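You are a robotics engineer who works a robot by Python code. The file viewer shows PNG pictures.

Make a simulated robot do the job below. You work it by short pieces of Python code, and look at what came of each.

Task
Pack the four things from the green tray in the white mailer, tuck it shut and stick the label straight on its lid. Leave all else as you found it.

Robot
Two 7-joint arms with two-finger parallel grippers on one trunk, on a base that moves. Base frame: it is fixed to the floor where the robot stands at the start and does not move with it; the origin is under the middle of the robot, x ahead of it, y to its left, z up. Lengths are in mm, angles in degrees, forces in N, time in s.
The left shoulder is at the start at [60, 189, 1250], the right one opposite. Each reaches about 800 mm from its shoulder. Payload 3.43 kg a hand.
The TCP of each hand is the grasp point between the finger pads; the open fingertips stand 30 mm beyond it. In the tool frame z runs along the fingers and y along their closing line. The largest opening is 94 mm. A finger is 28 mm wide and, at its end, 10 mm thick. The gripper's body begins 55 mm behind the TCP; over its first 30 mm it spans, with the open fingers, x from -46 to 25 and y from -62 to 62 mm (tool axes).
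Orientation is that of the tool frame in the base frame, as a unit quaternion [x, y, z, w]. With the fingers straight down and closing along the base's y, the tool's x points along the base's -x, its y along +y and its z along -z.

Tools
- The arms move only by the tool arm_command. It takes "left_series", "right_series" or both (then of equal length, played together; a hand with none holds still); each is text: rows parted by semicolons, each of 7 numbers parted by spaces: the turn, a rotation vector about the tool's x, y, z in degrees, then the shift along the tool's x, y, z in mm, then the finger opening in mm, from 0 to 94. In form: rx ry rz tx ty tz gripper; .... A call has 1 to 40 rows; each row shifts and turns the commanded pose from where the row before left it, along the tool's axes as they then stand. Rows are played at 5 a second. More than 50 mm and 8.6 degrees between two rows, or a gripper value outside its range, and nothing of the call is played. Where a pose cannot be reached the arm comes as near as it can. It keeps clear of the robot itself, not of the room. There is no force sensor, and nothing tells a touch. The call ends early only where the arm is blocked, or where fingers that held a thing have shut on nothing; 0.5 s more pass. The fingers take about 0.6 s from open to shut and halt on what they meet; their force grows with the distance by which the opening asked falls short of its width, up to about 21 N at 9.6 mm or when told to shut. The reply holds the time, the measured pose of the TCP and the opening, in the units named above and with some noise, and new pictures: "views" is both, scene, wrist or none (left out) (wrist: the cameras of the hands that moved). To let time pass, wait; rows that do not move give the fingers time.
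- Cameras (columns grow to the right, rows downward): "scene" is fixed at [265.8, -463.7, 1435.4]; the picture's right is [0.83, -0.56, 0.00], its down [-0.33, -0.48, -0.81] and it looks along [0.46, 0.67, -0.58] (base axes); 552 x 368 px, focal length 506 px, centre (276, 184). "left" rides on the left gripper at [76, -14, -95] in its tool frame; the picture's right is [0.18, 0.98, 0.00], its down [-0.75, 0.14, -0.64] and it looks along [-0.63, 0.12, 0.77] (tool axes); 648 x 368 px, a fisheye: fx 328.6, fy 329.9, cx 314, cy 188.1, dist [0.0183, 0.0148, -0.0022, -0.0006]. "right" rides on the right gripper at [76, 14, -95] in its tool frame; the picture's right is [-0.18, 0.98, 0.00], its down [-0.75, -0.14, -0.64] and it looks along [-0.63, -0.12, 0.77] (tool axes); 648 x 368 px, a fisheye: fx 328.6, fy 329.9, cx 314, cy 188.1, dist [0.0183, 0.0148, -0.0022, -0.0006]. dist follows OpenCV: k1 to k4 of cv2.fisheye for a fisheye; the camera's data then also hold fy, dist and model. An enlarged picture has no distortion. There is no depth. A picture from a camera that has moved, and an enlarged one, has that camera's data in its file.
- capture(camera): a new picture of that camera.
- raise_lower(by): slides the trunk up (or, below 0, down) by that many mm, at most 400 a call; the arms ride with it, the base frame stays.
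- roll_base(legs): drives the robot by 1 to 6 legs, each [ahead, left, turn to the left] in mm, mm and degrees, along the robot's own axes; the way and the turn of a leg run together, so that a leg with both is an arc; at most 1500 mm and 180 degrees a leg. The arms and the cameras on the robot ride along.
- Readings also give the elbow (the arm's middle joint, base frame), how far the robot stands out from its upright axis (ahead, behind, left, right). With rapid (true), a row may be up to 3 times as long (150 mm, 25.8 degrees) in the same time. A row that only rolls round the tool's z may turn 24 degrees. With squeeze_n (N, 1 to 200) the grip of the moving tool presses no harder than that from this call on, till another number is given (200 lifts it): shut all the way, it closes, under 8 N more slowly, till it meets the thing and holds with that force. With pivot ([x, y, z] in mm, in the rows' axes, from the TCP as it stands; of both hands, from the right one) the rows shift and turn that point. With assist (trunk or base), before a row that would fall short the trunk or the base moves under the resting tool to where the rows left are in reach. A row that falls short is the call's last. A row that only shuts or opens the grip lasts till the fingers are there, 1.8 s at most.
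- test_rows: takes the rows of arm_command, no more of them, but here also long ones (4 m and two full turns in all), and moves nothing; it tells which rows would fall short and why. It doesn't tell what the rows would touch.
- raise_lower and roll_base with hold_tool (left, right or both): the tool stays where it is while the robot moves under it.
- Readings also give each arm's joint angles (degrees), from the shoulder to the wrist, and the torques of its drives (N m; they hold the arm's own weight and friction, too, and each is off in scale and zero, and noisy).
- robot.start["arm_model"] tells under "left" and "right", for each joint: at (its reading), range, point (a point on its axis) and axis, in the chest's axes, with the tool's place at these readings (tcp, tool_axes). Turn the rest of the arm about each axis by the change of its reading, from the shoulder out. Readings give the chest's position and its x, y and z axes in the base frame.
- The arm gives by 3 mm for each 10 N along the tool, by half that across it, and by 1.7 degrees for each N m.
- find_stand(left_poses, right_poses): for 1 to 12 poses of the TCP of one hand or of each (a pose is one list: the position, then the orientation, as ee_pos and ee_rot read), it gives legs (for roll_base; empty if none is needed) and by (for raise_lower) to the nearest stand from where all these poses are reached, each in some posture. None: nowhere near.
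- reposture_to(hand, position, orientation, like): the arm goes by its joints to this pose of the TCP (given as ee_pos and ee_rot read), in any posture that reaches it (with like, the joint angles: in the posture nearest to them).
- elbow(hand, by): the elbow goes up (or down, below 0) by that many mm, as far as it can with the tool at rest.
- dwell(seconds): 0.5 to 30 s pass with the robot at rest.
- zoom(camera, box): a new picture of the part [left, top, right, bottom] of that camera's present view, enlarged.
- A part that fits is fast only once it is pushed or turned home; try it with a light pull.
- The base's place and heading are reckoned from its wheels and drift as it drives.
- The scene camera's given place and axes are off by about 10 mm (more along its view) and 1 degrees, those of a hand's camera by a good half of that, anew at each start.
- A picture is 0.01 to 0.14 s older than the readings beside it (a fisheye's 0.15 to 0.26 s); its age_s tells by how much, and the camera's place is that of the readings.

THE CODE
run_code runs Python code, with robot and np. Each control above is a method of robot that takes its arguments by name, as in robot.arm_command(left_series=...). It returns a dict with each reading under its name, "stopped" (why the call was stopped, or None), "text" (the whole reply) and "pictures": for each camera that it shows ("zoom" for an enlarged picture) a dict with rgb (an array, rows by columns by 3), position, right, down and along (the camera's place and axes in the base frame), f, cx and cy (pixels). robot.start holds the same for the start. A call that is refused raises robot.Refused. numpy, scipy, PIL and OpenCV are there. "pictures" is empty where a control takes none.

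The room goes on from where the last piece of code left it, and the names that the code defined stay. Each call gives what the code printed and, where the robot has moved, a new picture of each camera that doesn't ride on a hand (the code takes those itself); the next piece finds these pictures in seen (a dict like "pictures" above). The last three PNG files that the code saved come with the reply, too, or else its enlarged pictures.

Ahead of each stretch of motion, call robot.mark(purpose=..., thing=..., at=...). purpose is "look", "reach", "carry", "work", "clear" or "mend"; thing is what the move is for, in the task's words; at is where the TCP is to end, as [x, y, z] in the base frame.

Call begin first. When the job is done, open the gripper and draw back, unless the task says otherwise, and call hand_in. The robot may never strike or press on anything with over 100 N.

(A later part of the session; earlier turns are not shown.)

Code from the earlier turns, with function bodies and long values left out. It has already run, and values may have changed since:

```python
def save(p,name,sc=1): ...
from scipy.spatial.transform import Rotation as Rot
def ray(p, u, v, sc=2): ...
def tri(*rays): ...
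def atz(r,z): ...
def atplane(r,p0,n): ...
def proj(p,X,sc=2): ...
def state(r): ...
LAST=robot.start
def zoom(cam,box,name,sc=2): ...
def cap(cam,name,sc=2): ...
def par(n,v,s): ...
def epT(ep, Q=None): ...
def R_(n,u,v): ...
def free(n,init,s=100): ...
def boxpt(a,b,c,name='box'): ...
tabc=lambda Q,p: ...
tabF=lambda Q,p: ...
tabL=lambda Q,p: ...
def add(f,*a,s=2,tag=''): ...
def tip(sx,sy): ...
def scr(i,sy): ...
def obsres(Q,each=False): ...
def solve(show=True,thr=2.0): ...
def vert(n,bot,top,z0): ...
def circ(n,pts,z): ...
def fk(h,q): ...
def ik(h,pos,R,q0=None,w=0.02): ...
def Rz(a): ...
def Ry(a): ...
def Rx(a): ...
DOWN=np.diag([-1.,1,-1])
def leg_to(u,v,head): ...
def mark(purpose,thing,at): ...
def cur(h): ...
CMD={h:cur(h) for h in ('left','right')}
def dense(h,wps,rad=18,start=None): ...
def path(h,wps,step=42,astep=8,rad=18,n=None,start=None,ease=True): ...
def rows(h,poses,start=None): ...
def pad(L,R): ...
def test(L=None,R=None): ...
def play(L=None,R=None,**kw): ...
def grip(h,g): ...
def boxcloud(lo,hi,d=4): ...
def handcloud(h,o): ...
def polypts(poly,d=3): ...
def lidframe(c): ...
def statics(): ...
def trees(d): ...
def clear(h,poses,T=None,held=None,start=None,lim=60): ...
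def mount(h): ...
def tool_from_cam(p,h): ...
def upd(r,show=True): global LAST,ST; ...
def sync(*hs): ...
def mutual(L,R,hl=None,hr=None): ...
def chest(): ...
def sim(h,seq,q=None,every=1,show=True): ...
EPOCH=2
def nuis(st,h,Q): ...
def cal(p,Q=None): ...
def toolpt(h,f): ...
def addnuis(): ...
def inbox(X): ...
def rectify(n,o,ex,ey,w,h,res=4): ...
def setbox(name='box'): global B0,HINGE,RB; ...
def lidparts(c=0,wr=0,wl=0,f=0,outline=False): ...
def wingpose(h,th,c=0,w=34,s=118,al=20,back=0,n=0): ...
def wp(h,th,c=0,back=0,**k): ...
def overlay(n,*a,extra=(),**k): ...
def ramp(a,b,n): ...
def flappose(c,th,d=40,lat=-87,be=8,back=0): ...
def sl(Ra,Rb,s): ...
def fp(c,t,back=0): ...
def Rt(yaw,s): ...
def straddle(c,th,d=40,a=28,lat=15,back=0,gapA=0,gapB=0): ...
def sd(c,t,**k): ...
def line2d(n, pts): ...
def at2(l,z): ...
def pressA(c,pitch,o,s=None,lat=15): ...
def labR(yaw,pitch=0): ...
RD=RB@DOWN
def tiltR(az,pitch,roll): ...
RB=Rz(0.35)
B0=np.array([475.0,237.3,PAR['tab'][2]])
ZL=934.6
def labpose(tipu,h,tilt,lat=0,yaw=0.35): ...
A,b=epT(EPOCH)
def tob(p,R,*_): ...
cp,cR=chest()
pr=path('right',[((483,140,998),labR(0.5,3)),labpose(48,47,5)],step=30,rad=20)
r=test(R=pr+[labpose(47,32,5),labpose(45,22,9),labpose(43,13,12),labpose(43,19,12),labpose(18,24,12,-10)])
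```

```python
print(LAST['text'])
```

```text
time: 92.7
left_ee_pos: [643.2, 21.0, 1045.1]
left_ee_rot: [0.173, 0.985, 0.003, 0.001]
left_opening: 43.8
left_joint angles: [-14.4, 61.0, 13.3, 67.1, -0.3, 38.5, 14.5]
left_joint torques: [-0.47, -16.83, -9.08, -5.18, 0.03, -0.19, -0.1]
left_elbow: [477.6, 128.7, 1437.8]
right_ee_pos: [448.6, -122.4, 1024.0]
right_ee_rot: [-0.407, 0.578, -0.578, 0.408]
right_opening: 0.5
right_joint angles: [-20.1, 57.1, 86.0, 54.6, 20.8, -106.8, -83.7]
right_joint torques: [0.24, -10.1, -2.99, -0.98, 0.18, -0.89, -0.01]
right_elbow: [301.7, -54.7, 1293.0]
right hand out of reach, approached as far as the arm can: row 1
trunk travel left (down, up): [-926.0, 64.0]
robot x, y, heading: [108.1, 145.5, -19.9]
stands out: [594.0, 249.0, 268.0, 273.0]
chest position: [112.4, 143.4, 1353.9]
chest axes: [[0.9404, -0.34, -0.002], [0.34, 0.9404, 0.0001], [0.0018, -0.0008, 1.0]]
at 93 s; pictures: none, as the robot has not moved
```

```python
sync('right')
pr=path('right',[((483,125,1000),labR(0.5,3)),labpose(48,50,5,-40)],step=30,rad=20)
r=test(R=pr)
if 'every row is in reach' in r['text']:
    play(R=pr)
    r=robot.raise_lower(by=-105,hold_tool='both'); upd(r); print([l for l in r['text'].split('\n') if 'reach' in l or 'short' in l])
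    print({h:cur(h)[0]-CMD[h][0] for h in CMD})
    pr=path('right',[labpose(48,43,5)],step=20)
    r=test(R=pr+[labpose(47,32,5),labpose(45,22,9),labpose(43,13,12),labpose(43,19,12),labpose(18,24,12,-10)])
    if 'every row is in reach' in r['text']:
        play(R=pr)
    zoom('right',[130,0,470,240],'r26');zoom('scene',[170,160,400,340],'s26');zoom('left',[30,0,620,230],'l26')
```

```text
8 rows: every row is in reach
t 94.8 stopped None chest [111.9, 143.6, 1351.8]
  left [ 592.6  242.9 1044.6] d [-0.5 -1.8 -1.2] open 43.8 q [-14.4  62.1  10.5  69.1  -0.4  38.2  14.6] tq [-0.35, -16.65, -8.94, -5.19, 0.04, -0.21, -0.08]
  right [493.1 198.6 987.2] d [ 1.2 -0.8 -0.1] open 0.5 q [-50.   70.3  60.8  50.1  50.2 -86.  -88.9] tq [0.6, -13.67, -5.78, -1.92, 0.0, -0.86, -0.02]
  err right [-0.3  1.2 -0. ] [0.18, -0.06, 0.18]
t 99.2 stopped None chest [112.8, 143.4, 1301.0]
  left [ 593.3  242.4 1045.9] d [ 0.1 -1.   0.1] open 43.8 q [-14.5  51.2  18.6  66.4  -0.3  43.8  14.5] tq [-0.48, -16.91, -9.25, -5.57, 0.03, -0.12, -0.08]
  right [493.4 197.7 988.2] d [-0.2 -1.5 -1.1] open 0.5 q [-49.9  55.5  65.9  60.   50.2 -86.1 -88.7] tq [0.31, -13.31, -6.47, -1.71, 0.06, -0.85, -0.01]
['right hand out of reach, approached as far as the arm can: row 1']
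{'left': array([1.3, 0.4, 0.9]), 'right': array([0. , 0.2, 1. ])}
9 rows: every row is in reach
t 100.9 stopped None chest [112.9, 143.5, 1301.1]
  left [ 593.4  242.3 1046. ] d [ 0.  -1.2  0.1] open 43.8 q [-14.5  51.2  18.6  66.3  -0.3  43.8  14.5] tq [-0.51, -16.46, -9.52, -5.36, 0.03, -0.21, -0.06]
  right [492.8 236.2 983.8] d [ 0.  -1.8  0.8] open 0.5 q [-54.6  59.9  61.   55.6  55.1 -83.2 -92.7] tq [0.49, -13.82, -7.0, -2.09, -0.05, -0.92, 0.02]
  err right [-0.3 -1.3  3.5] [0.05, -0.09, 0.21]
at 101 s; pictures: scene, r26.png, s26.png, l26.png
```

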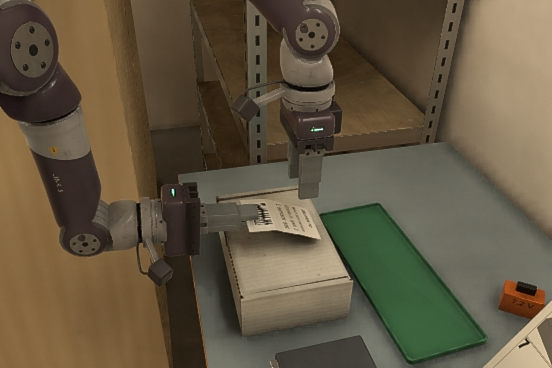

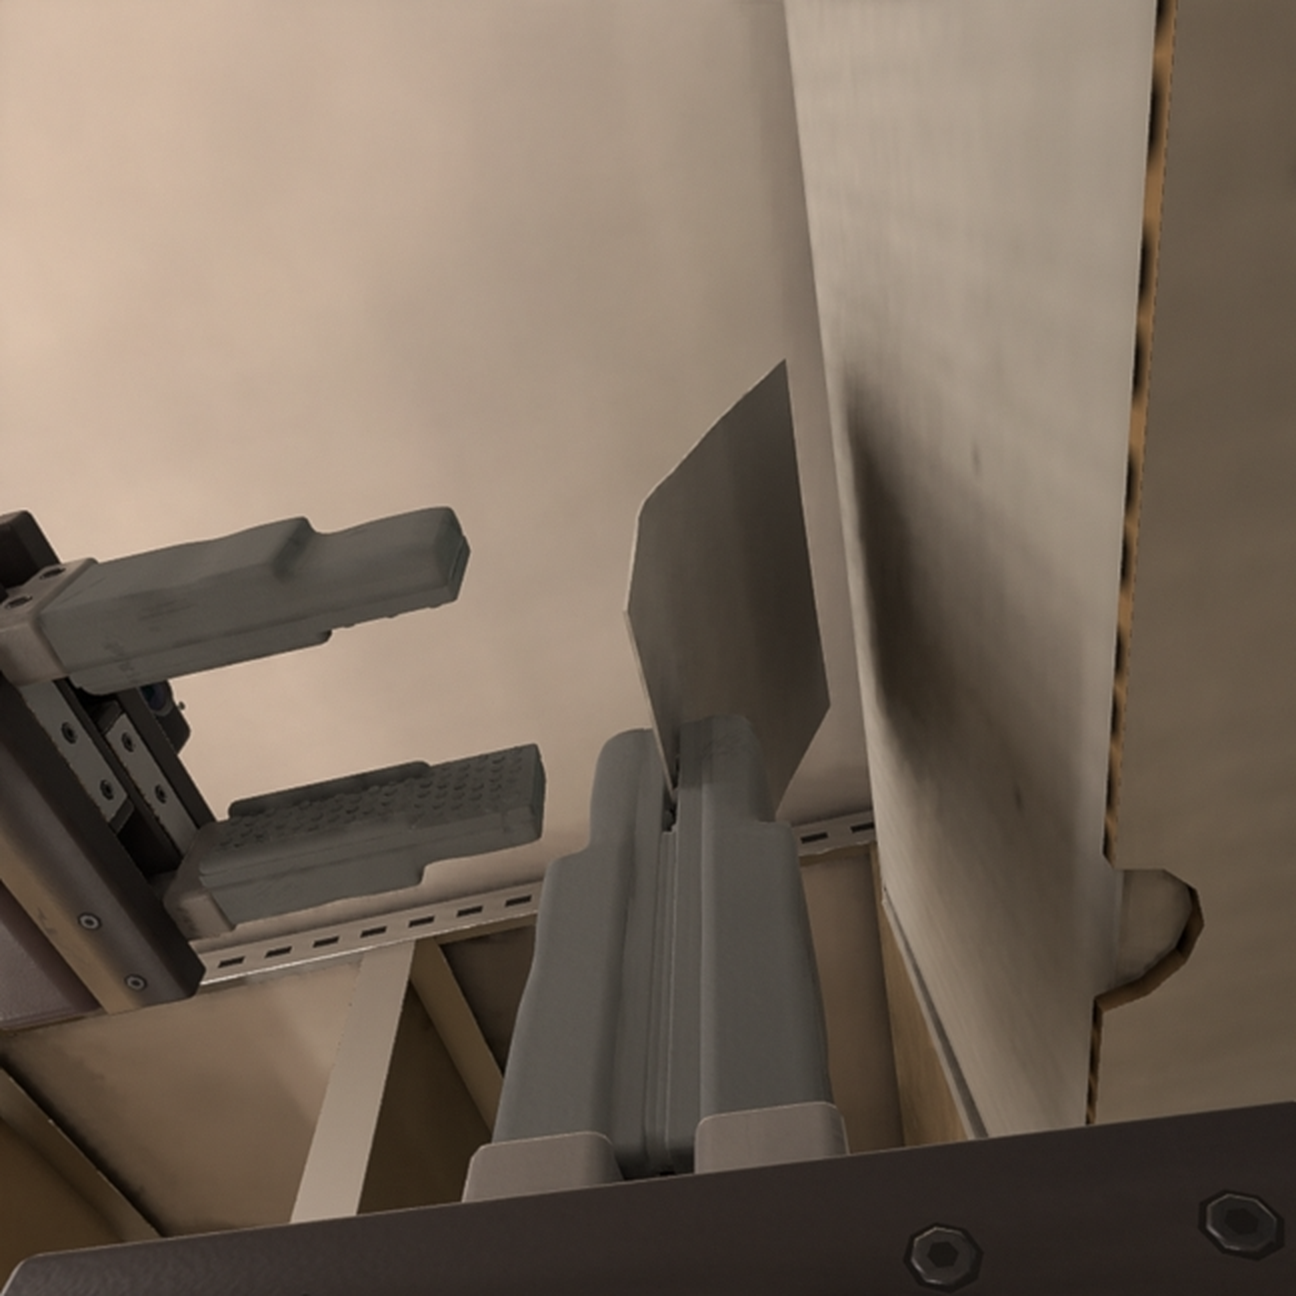

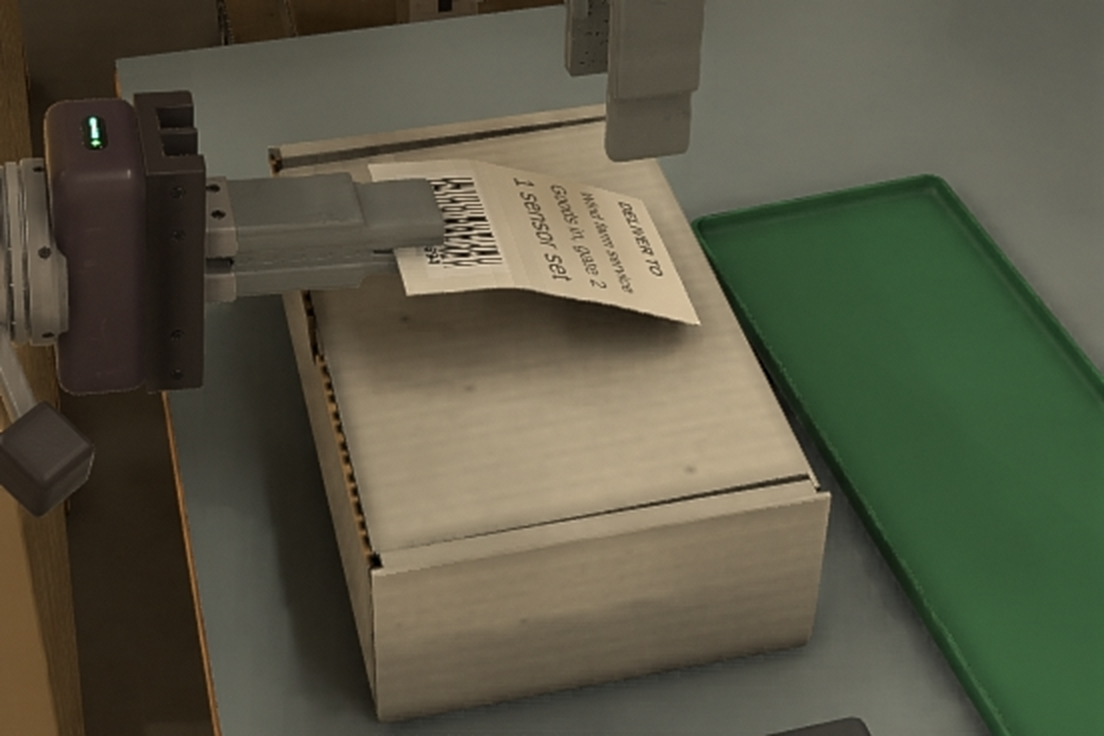

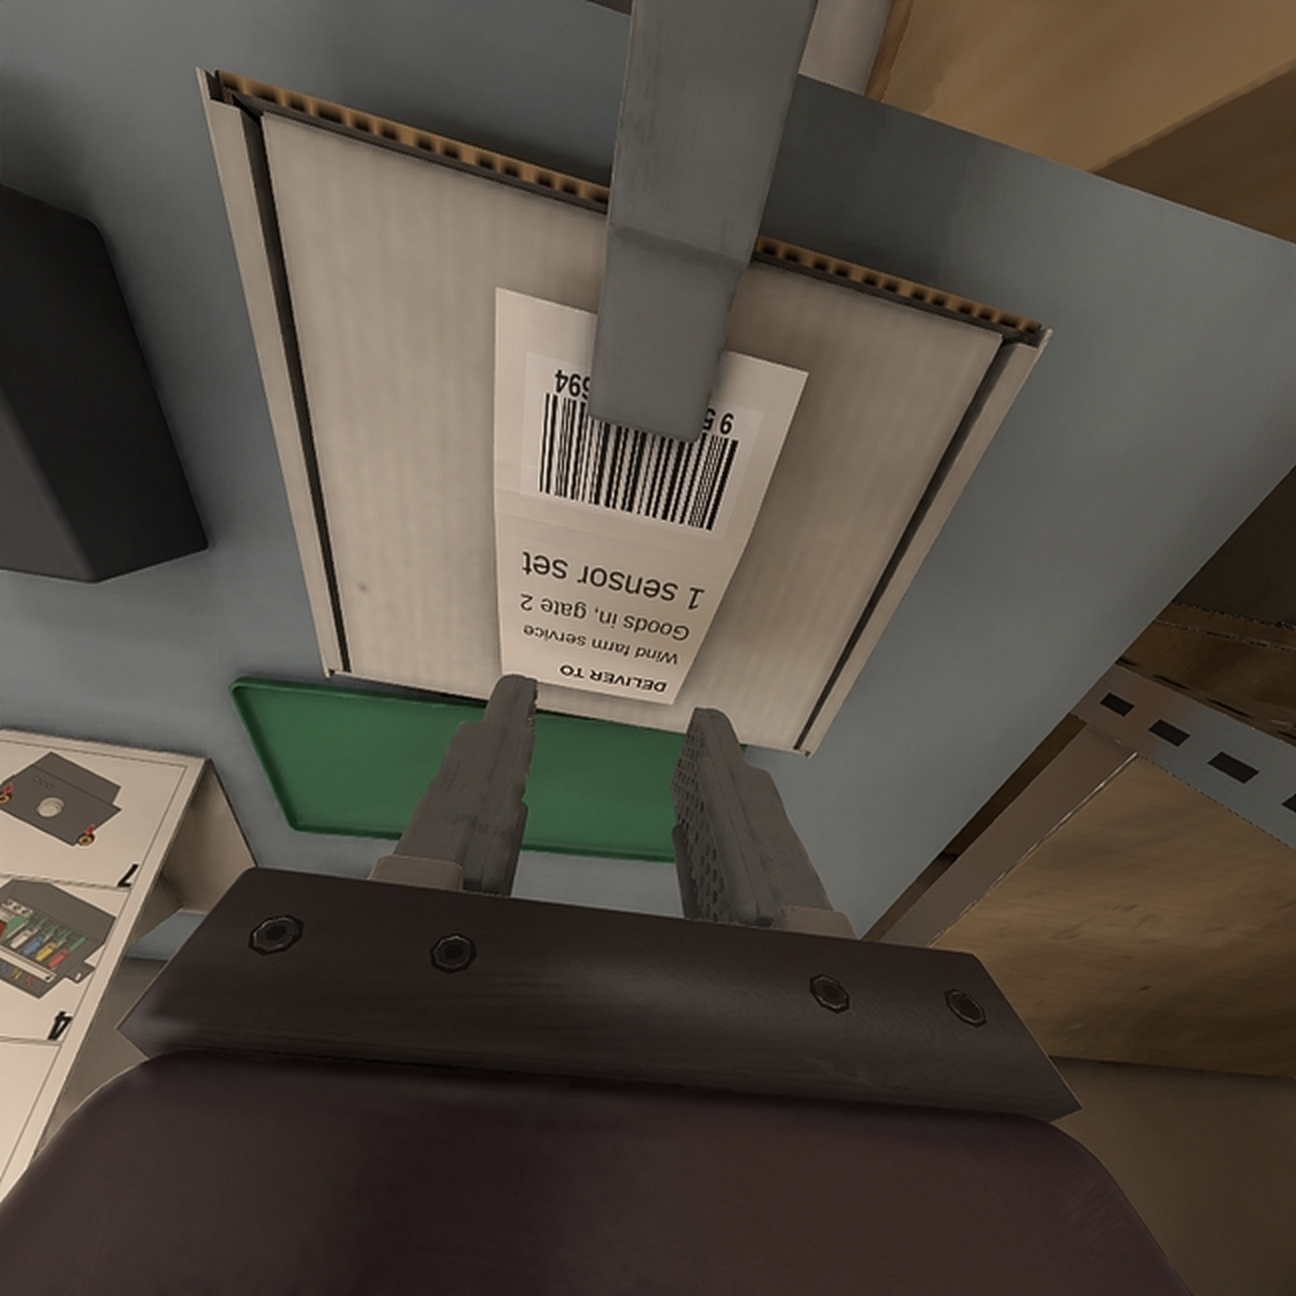

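```python
def ang(n,a,b,z):
    A_,B_=atz(R_(n,*a),z),atz(R_(n,*b),z); d=B_-A_; return round(float(np.degrees(np.arctan2(-d[0],d[1]))),2),(A_+B_)/2,np.linalg.norm(d)
la=ang('l26',(497,288),(809,373),982); li=ang('l26',(262,112),(1002,335),934); print(la,li,ang('l26',(347,670),(795,748),935))
print(ang('s26',(408,296),(369,164),982),ang('s26',(375,570),(270,148),934))
assert abs(la[0]-li[0])<1.2
CMD['right']=(CMD['right'][0]+[0,-0.3,2.3],CMD['right'][1]); CMD['left']=(CMD['left'][0]+[1.3,1,0.9],CMD['left'][1])
RD=RB@DOWN
def dab(u,h,o=40,lat=0):
    p=B0+RB@[u,lat,0]; p[2]=ZL+h+30; return p,RD,o
pr=[labpose(*a) for a in [(48,39,5),(47.5,33,5),(46,27,7),(44.5,21,9.5),(43.5,16,11.3),(43,13.5,12),(43,13,12)]]
pl=path('left',[dab(117,18)],n=8,step=20)+[dab(117,h) for h in (10,4,0,-2,-3)]
r=test(pl,pr); mutual(pl,pr)
if 'every row is in reach' in r['text']:
    mark('carry','label',pr[-1][0]); play(L=pl[:8],R=pr)
    mark('work','label',pl[-1][0]); play(L=pl[8:])
    zoom('right',[130,0,470,240],'r27');zoom('scene',[170,160,400,340],'s27');zoom('left',[30,0,620,230],'l27')
```

```text
(0.32, array([504.6, 237.1, 982. ]), np.float64(75.40412660844508)) (0.21, array([479.7, 237. , 934. ]), np.float64(212.50124429222362)) (0.17, array([627.7, 237.5, 935. ]), np.float64(218.00026322730403))
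(0.03, array([504. , 235.1, 982. ]), np.float64(77.33813104499002)) (0.58, array([476.9, 239.7, 934. ]), np.float64(236.90707309020357))
13 rows: every row is in reach
mutual 58.2 7
t 103.3 stopped None chest [112.9, 143.5, 1301.1]
  left [592.1 239.5 983.5] d [1.5 0.2 1.1] open 41.0 q [-15.   59.6  19.7  61.6  -0.2  38.8  14.5] tq [-0.93, -17.15, -8.77, -4.8, 0.02, -0.29, -0.02]
  right [487.9 235.5 955. ] d [-1.6 -1.   0.7] open 0.5 q [-54.6  61.4  59.9  55.7  55.4 -76.4 -92.2] tq [0.4, -13.67, -7.11, -2.17, 0.01, -0.87, 0.0]
  err left [0.1 1.5 0.9] [0.04, -0.12, -0.1]
  err right [-0.8 -1.9  1.2] [0.41, -0.02, 0.12]
t 104.5 stopped None chest [110.1, 144.1, 1300.3]
  left [590.6 237.9 967. ] d [-0.5 -0.1  0.5] open 41.0 q [-15.1  62.4  19.5  59.7  -0.3  38.2  14.7] tq [-0.91, -12.87, -7.16, -4.72, 0.2, -0.83, -0.07]
  right [488.1 235.5 955. ] d [-1.7 -1.   0.7] open 0.5 q [-54.4  61.5  59.8  55.5  55.3 -76.4 -92.3] tq [-0.27, -13.14, -7.08, -2.2, -0.13, -0.81, -0.02]
  err left [-1.4 -0.1  5.4] [0.09, -0.16, -0.24]
at 105 s; pictures: scene, r27.png, s27.png, l27.png
```

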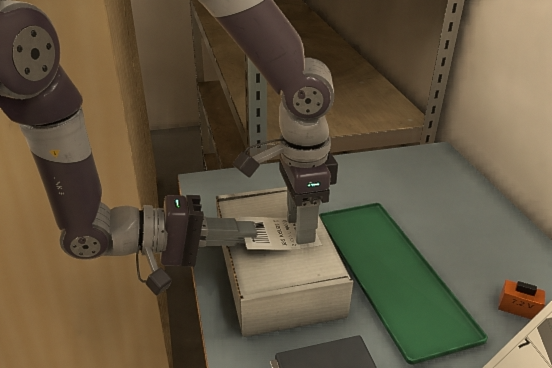

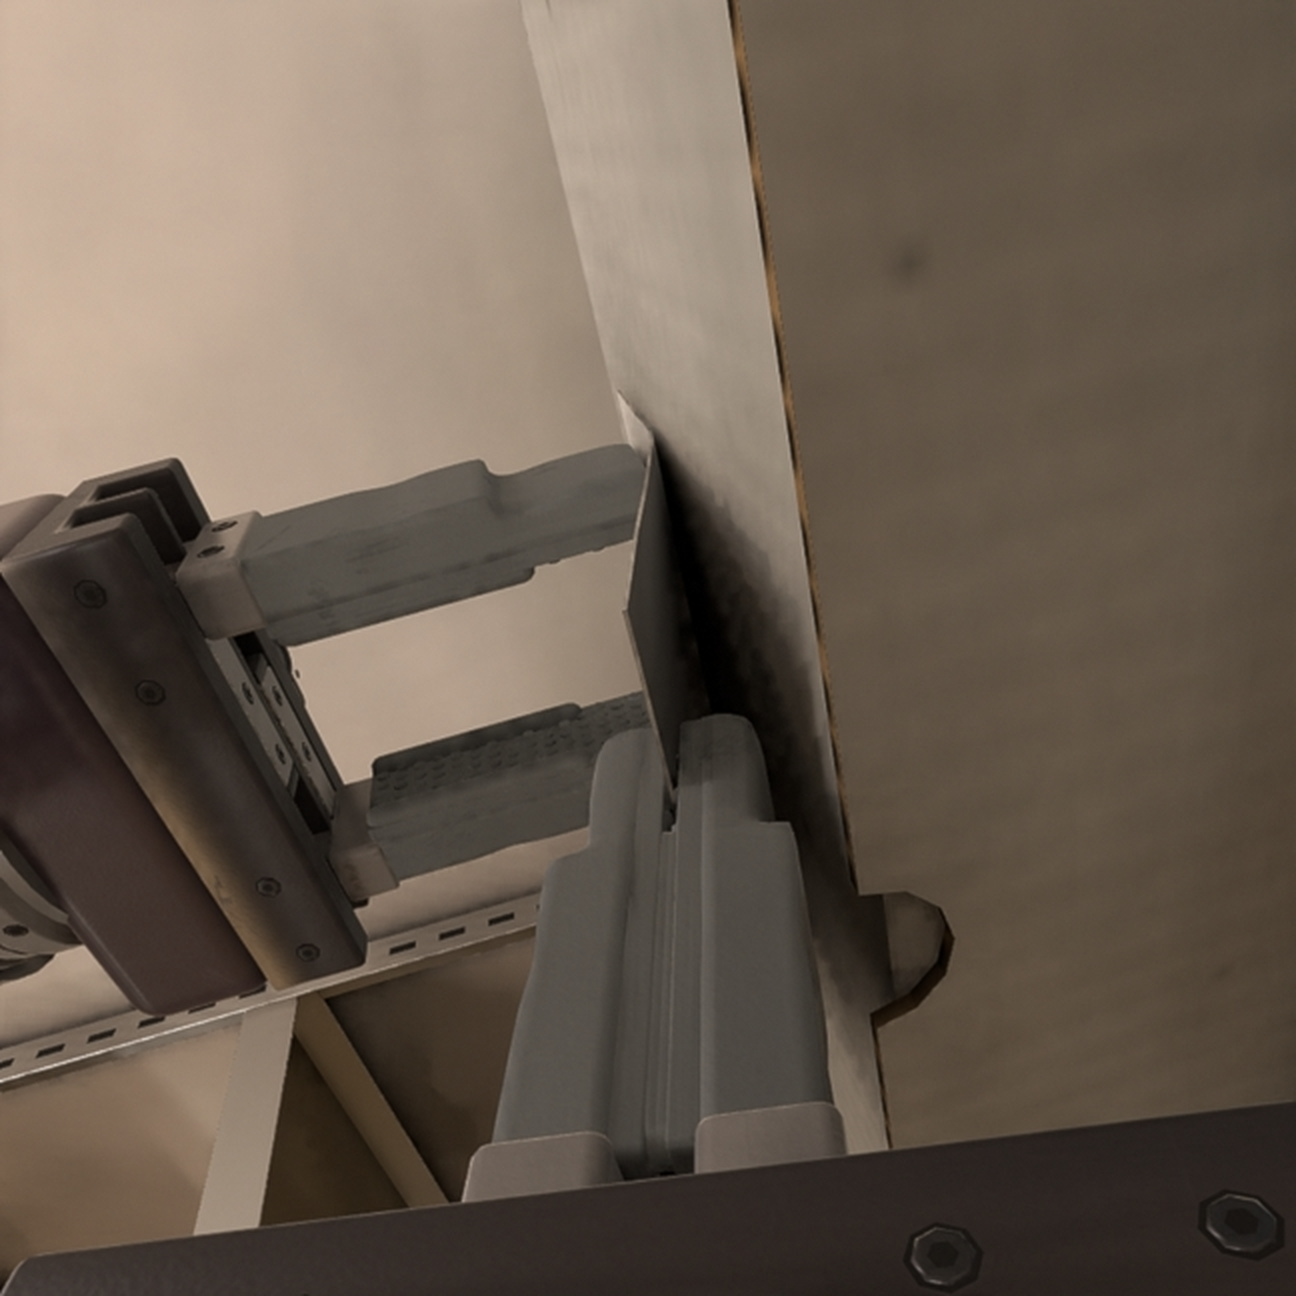

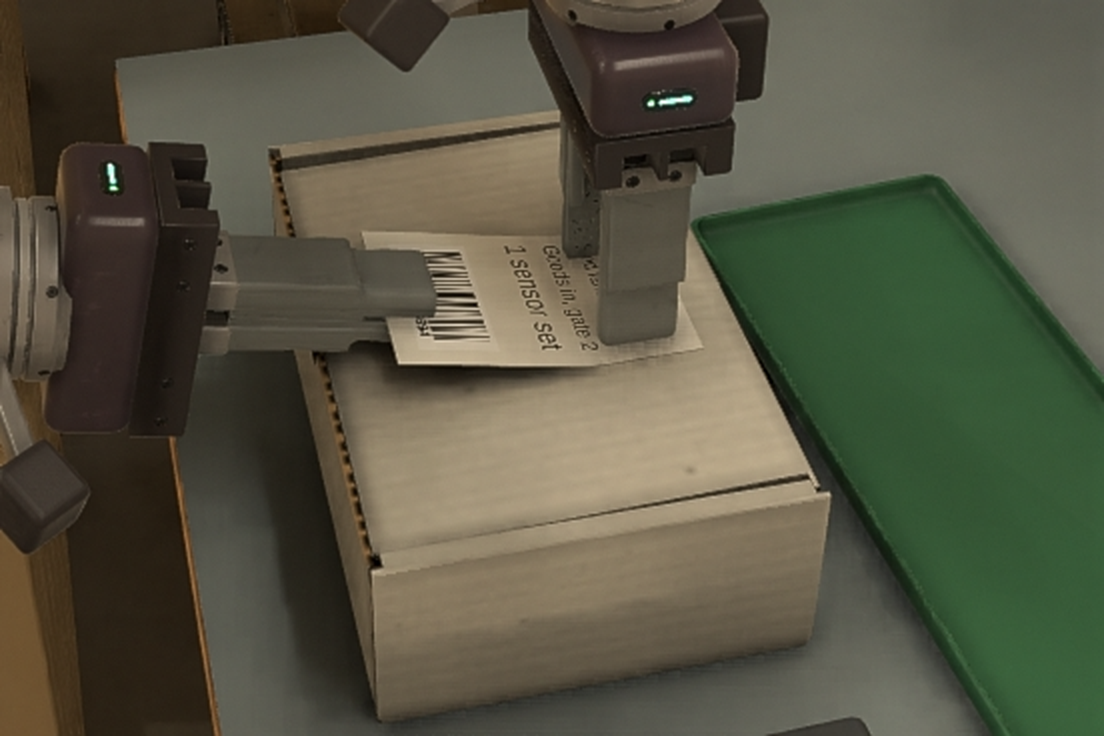

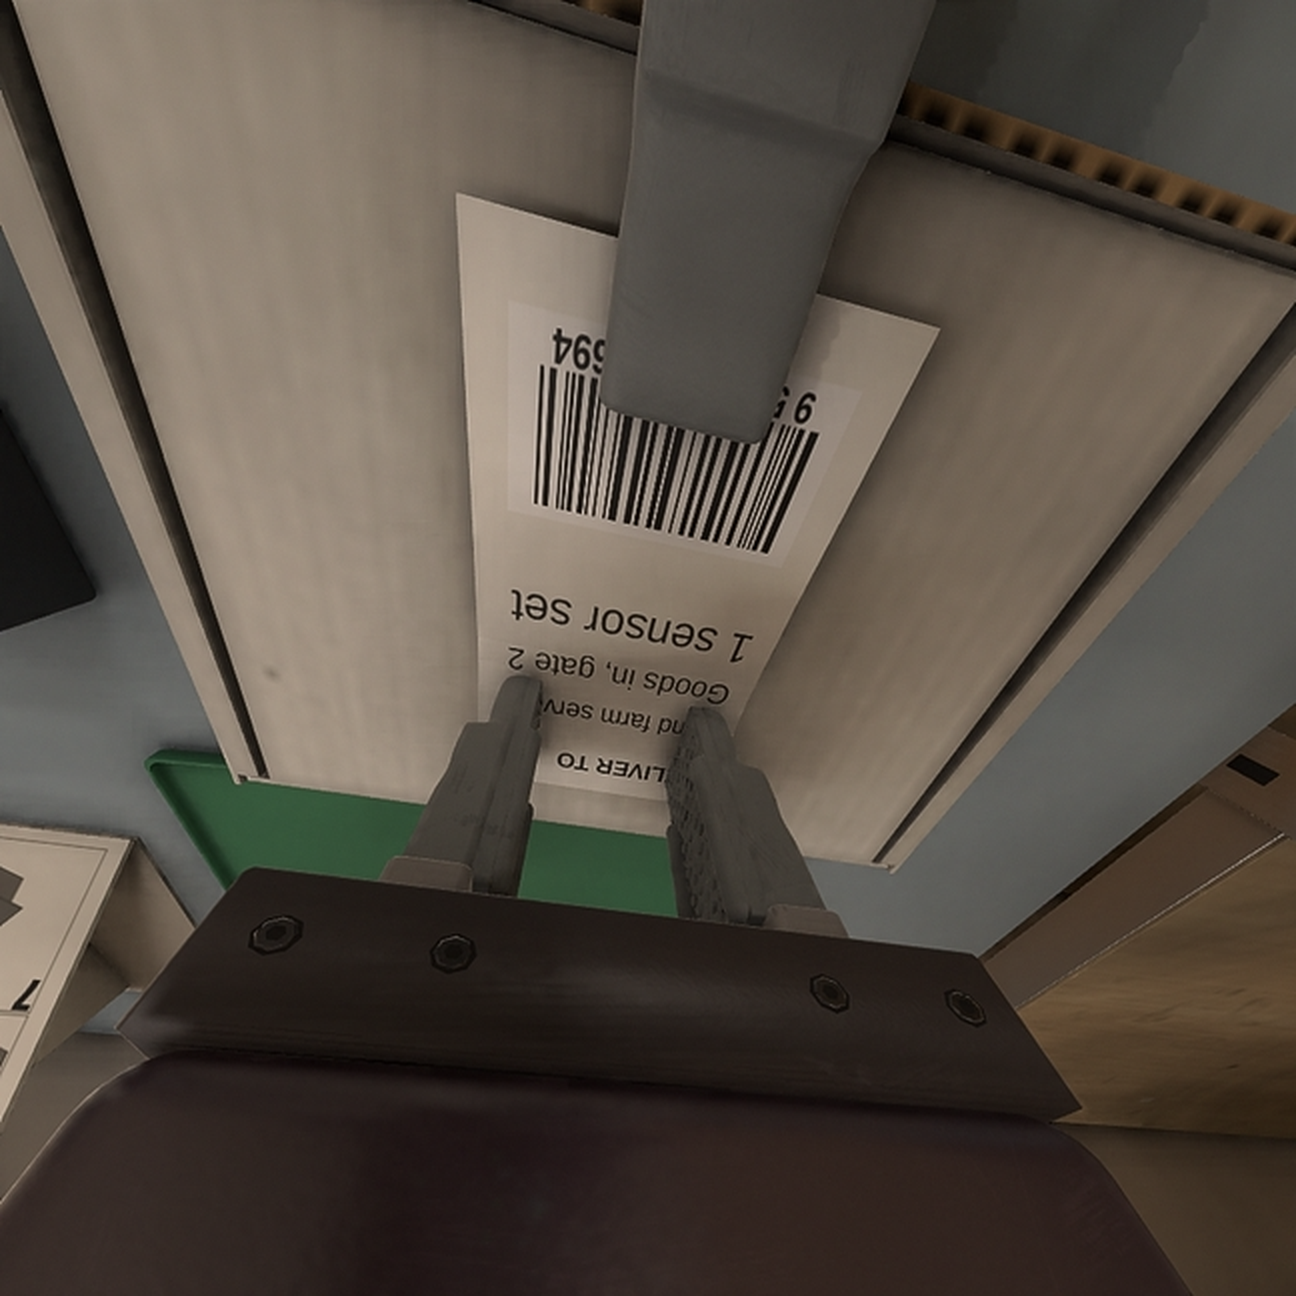

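```python
g=lambda x,o:(x[0],x[1],o)
pr=[g(labpose(43.4,14.5,12),12),g(labpose(43.4,16.5,12),12)]
end=labpose(0,50,12,-130)
pr2=path('right',[g(labpose(18,22,12,0),12),g(labpose(10,30,12,-40),12),g(end,30)],step=24,rad=6,start=pr[-1][:2])
pr+=[(p,R,max(12,o)) for p,R,o in pr2]
clear('right',pr); r=test(R=pr)
if 'every row is in reach' in r['text']:
    mark('clear','label',end[0]); play(R=pr)
    zoom('right',[250,30,480,240],'r28');zoom('scene',[170,160,400,340],'s28');zoom('left',[30,0,620,230],'l28')
```

```text
right 11 clear {'walls': (0.4, 0), 'table': (57.1, 0), 'lid': (0.4, 0), 'wr': (25.7, 7), 'flap': (3.1, 0)}
11 rows: every row is in reach
t 107.6 stopped None chest [108.9, 143.1, 1300.1]
  left [592.2 237.2 966.3] d [ 0.3 -1.3  0.2] open 41.0 q [-15.   62.4  19.6  59.7  -0.3  37.8  14.6] tq [-0.43, -13.48, -6.82, -4.22, 0.03, -0.7, -0.1]
  right [448.  106.9 989.7] d [ 1.3 -2.   0.2] open 28.7 q [-41.5  45.   76.7  75.6  40.6 -91.4 -78.4] tq [0.45, -10.81, -5.13, -0.66, 0.27, -0.83, -0.01]
  err right [ 1.6 -0.2 -1.1] [0.08, -0.24, 0.2]
at 108 s; pictures: scene, r28.png, s28.png, l28.png
```

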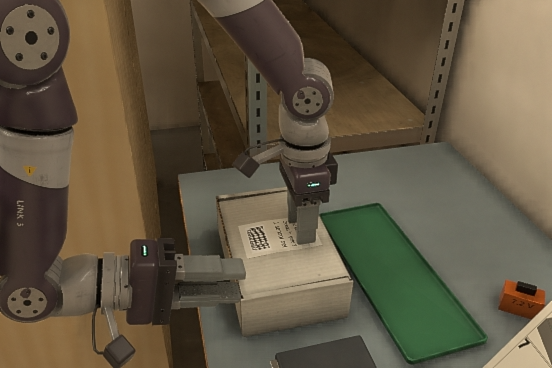

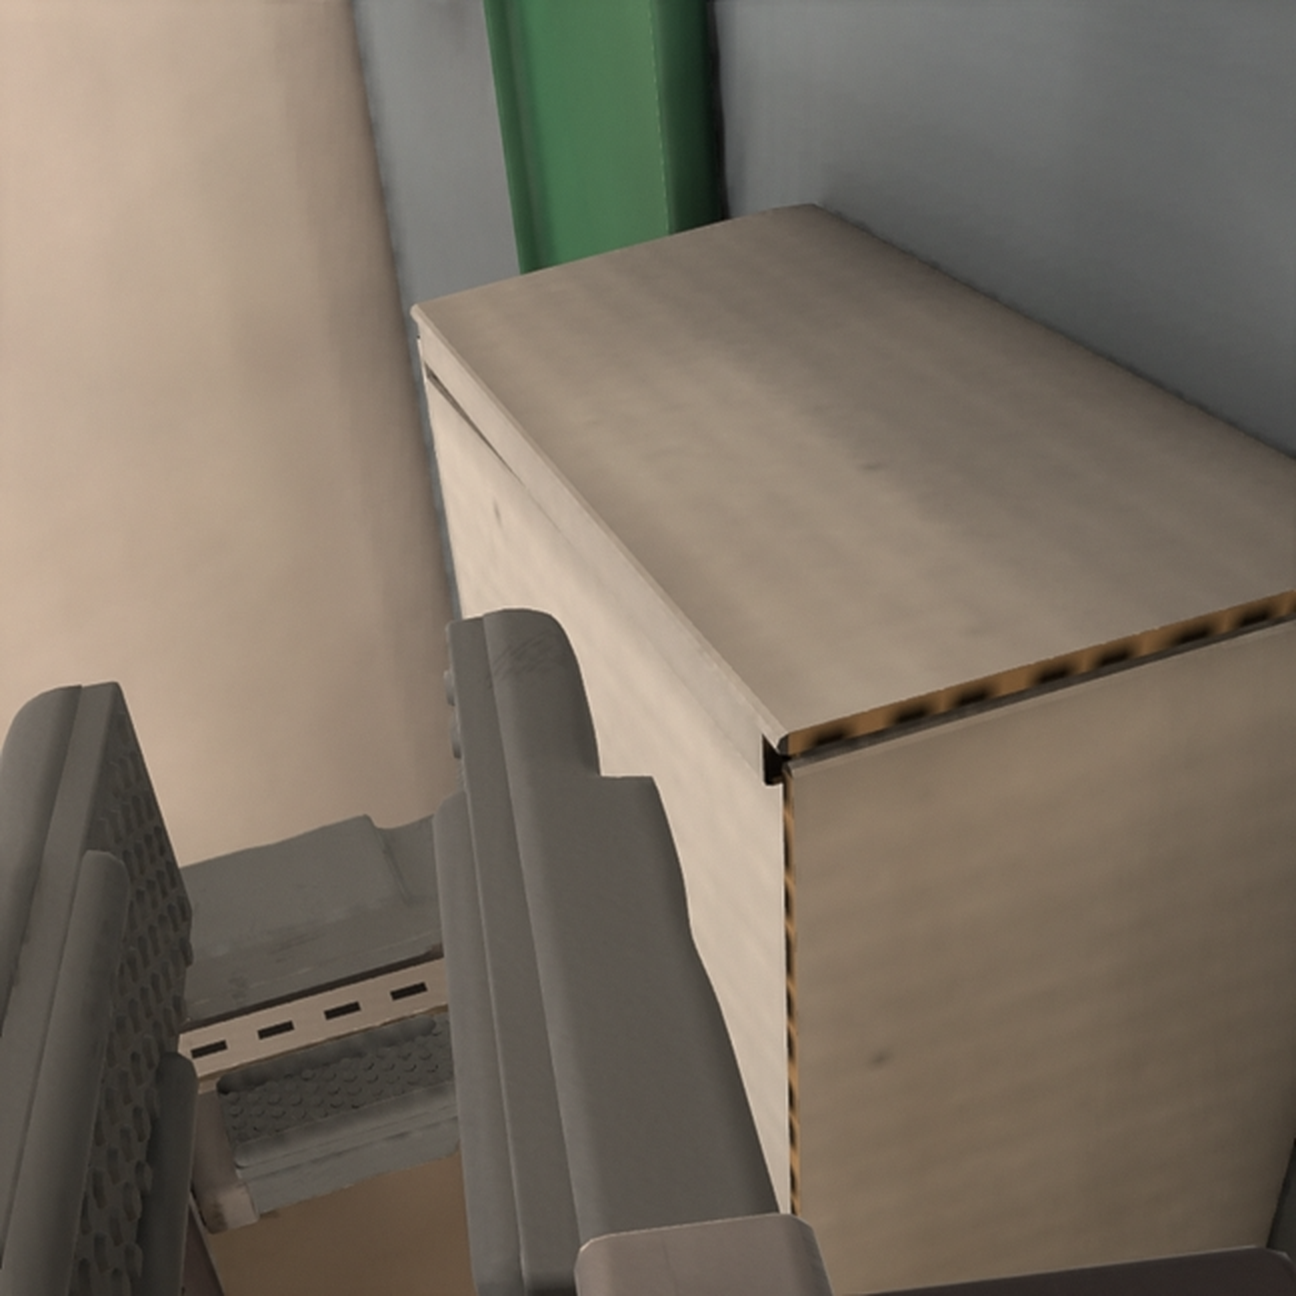

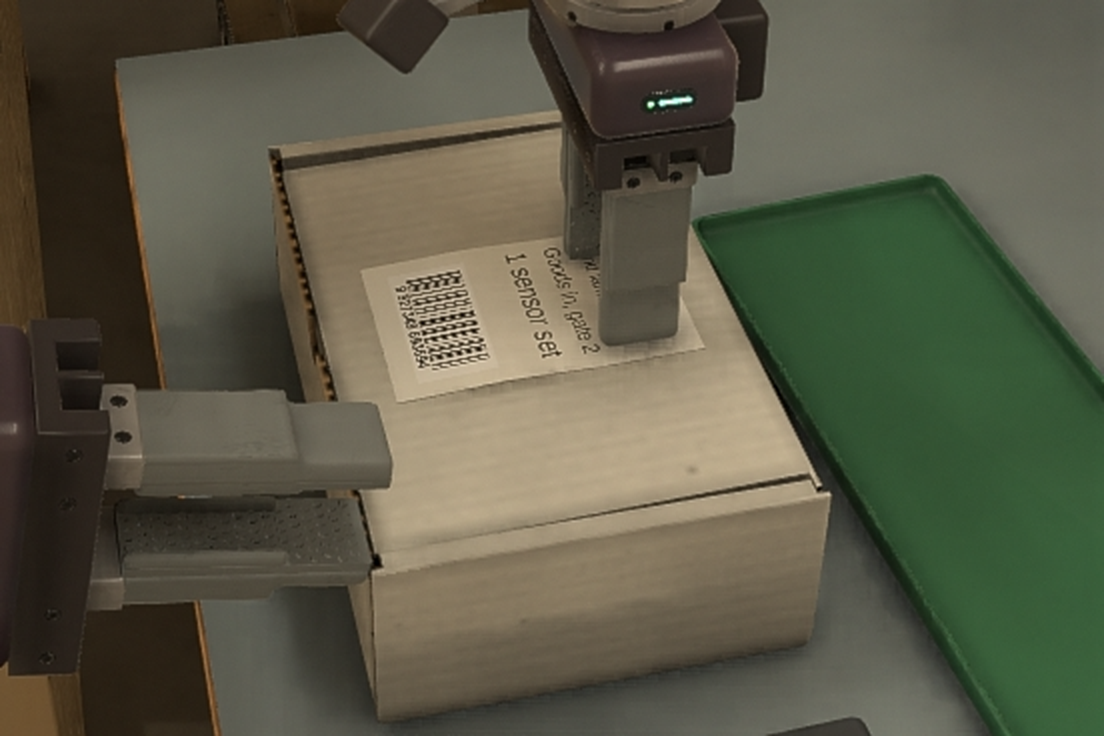

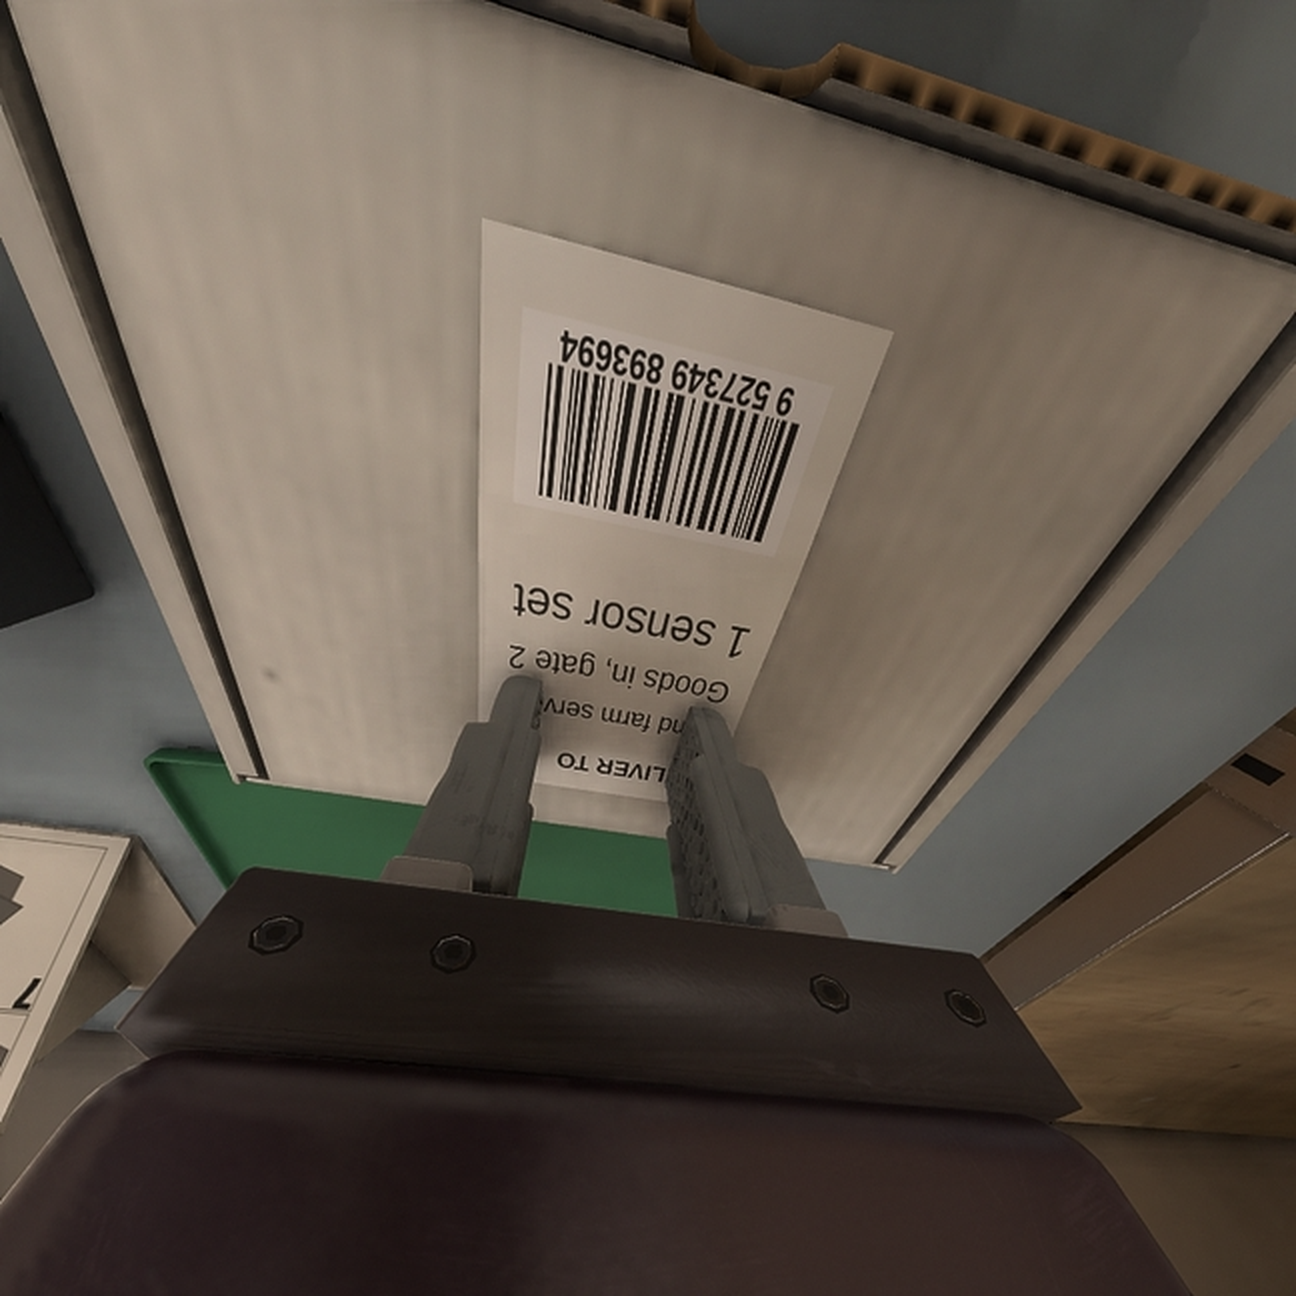

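```python
a=tri(R_('l28',483,218),R_('s28',398,402));b=tri(R_('l28',894,332),R_('s28',361,269));print(inbox(a[0]),a,inbox(b[0]),b)
pl=[dab(*x) for x in [(117,5),(112,13),(98,16),(84,13),(79,6),(79,1),(79,-2.5),(79,-4),(79,-4),(79,-4)]]
mutual(pl+[dab(41,-5)],None); r=test(L=pl+[dab(41,-5)])
if 'every row is in reach' in r['text']:
    mark('work','label',pl[-1][0]); play(L=pl)
    zoom('scene',[170,160,400,340],'s29')
```

```text
[ 24.6 -39.4  72.4] (array([499.9, 198. , 932.8]), array([0.1, 0.1])) [24.7 36.7 72.1] (array([499.5, 274.2, 932.5]), array([0.1, 0.1]))
mutual 62.5 10
11 rows: every row is in reach
t 109.7 stopped None chest [109.1, 142.9, 1300.2]
  left [554.  236.5 965.7] d [-0.  -1.7  0.1] open 41.0 q [-16.2  54.8  25.4  69.1  -0.4  30.1  15.9] tq [-0.16, -12.28, -5.85, -3.38, 0.02, -0.25, -0.06]
  right [448.  106.8 989.6] d [ 1.3 -2.   0.2] open 28.7 q [-41.6  45.   76.7  75.6  40.7 -91.4 -78.4] tq [0.46, -10.66, -5.08, -0.76, 0.25, -0.83, -0.01]
  err left [-0.  -1.2  5.1] [-0.06, -0.6, -0.29]
at 110 s; pictures: scene, s29.png
```

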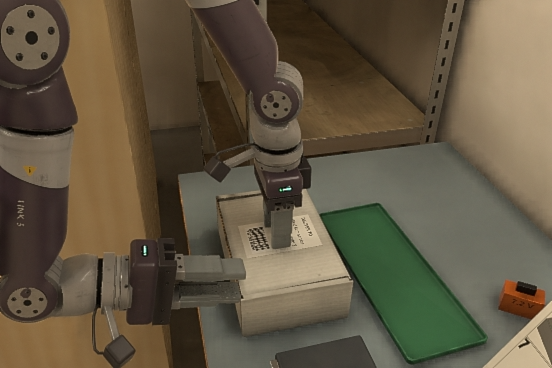

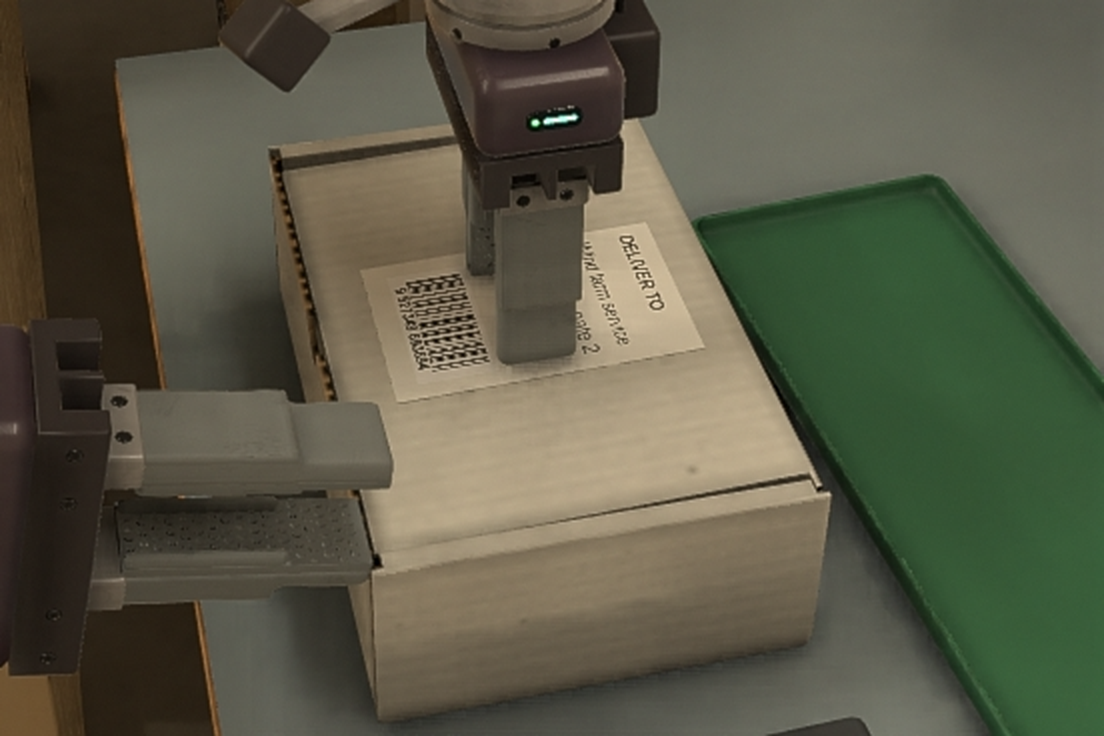

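```python
pl=[dab(*x) for x in [(79,4),(74,12),(61,15),(48,12),(43,5),(43,0),(43,-3.5),(43,-5),(43,-5),(43,-5)]]
mark('work','label',pl[-1][0]); play(L=pl)
zoom('scene',[170,160,400,340],'s30')
pl=path('left',[dab(43,25,44),dab(75,125,94,15)],step=35,rad=10)
pr=path('right',[(labpose(-15,75,12,-160)[0],None,94)],n=len(pl))
r=test(pl,pr); m=mutual(pl,pr)
if 'every row is in reach' in r['text'] and m>30:
    mark('clear','mailer',pl[-1][0]); play(L=pl,R=pr)
    zoom('scene',[195,175,375,345],'s31');zoom('left',[80,0,560,200],'l31')
```

```text
t 111.8 stopped None chest [108.6, 143.1, 1300.2]
  left [517.6 236.1 963.8] d [ 0.5 -1.9  0.2] open 40.6 q [-17.6  49.1  29.9  76.6  -0.4  23.9  17.3] tq [-0.04, -11.89, -5.92, -3.36, 0.01, -0.62, -0.11]
  right [447.9 107.1 989.6] d [ 1.3 -2.   0.2] open 28.7 q [-41.6  45.1  76.7  75.6  40.7 -91.4 -78.4] tq [0.18, -10.97, -4.89, -0.66, 0.31, -0.86, 0.0]
  err left [-0.4 -1.5  4.2] [-0.04, -0.37, -0.29]
6 rows: every row is in reach
mutual 71.0 0
t 113.5 stopped None chest [111.9, 143.9, 1300.4]
  left [ 549.4  251.2 1091.5] d [ 0.4 -1.5  0.3] open 93.8 q [-14.6  36.5  23.1  79.5   0.1  40.6  13.9] tq [-0.69, -14.06, -9.26, -5.57, -0.04, -0.25, -0.03]
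  right [ 432.8   76.5 1015.6] d [-0.  -1.5  0.8] open 94.0 q [-37.5  37.8  80.4  84.   37.3 -95.9 -76.4] tq [-0.11, -9.11, -5.0, -0.75, 0.41, -0.85, 0.01]
  err left [-0.5 -1.6  1.9] [-0.14, -0.12, -0.23]
  err right [ 1.2 -0.5 -0.2] [-0.04, -0.1, -0.08]
at 113 s; pictures: scene, s30.png, s31.png, l31.png
```

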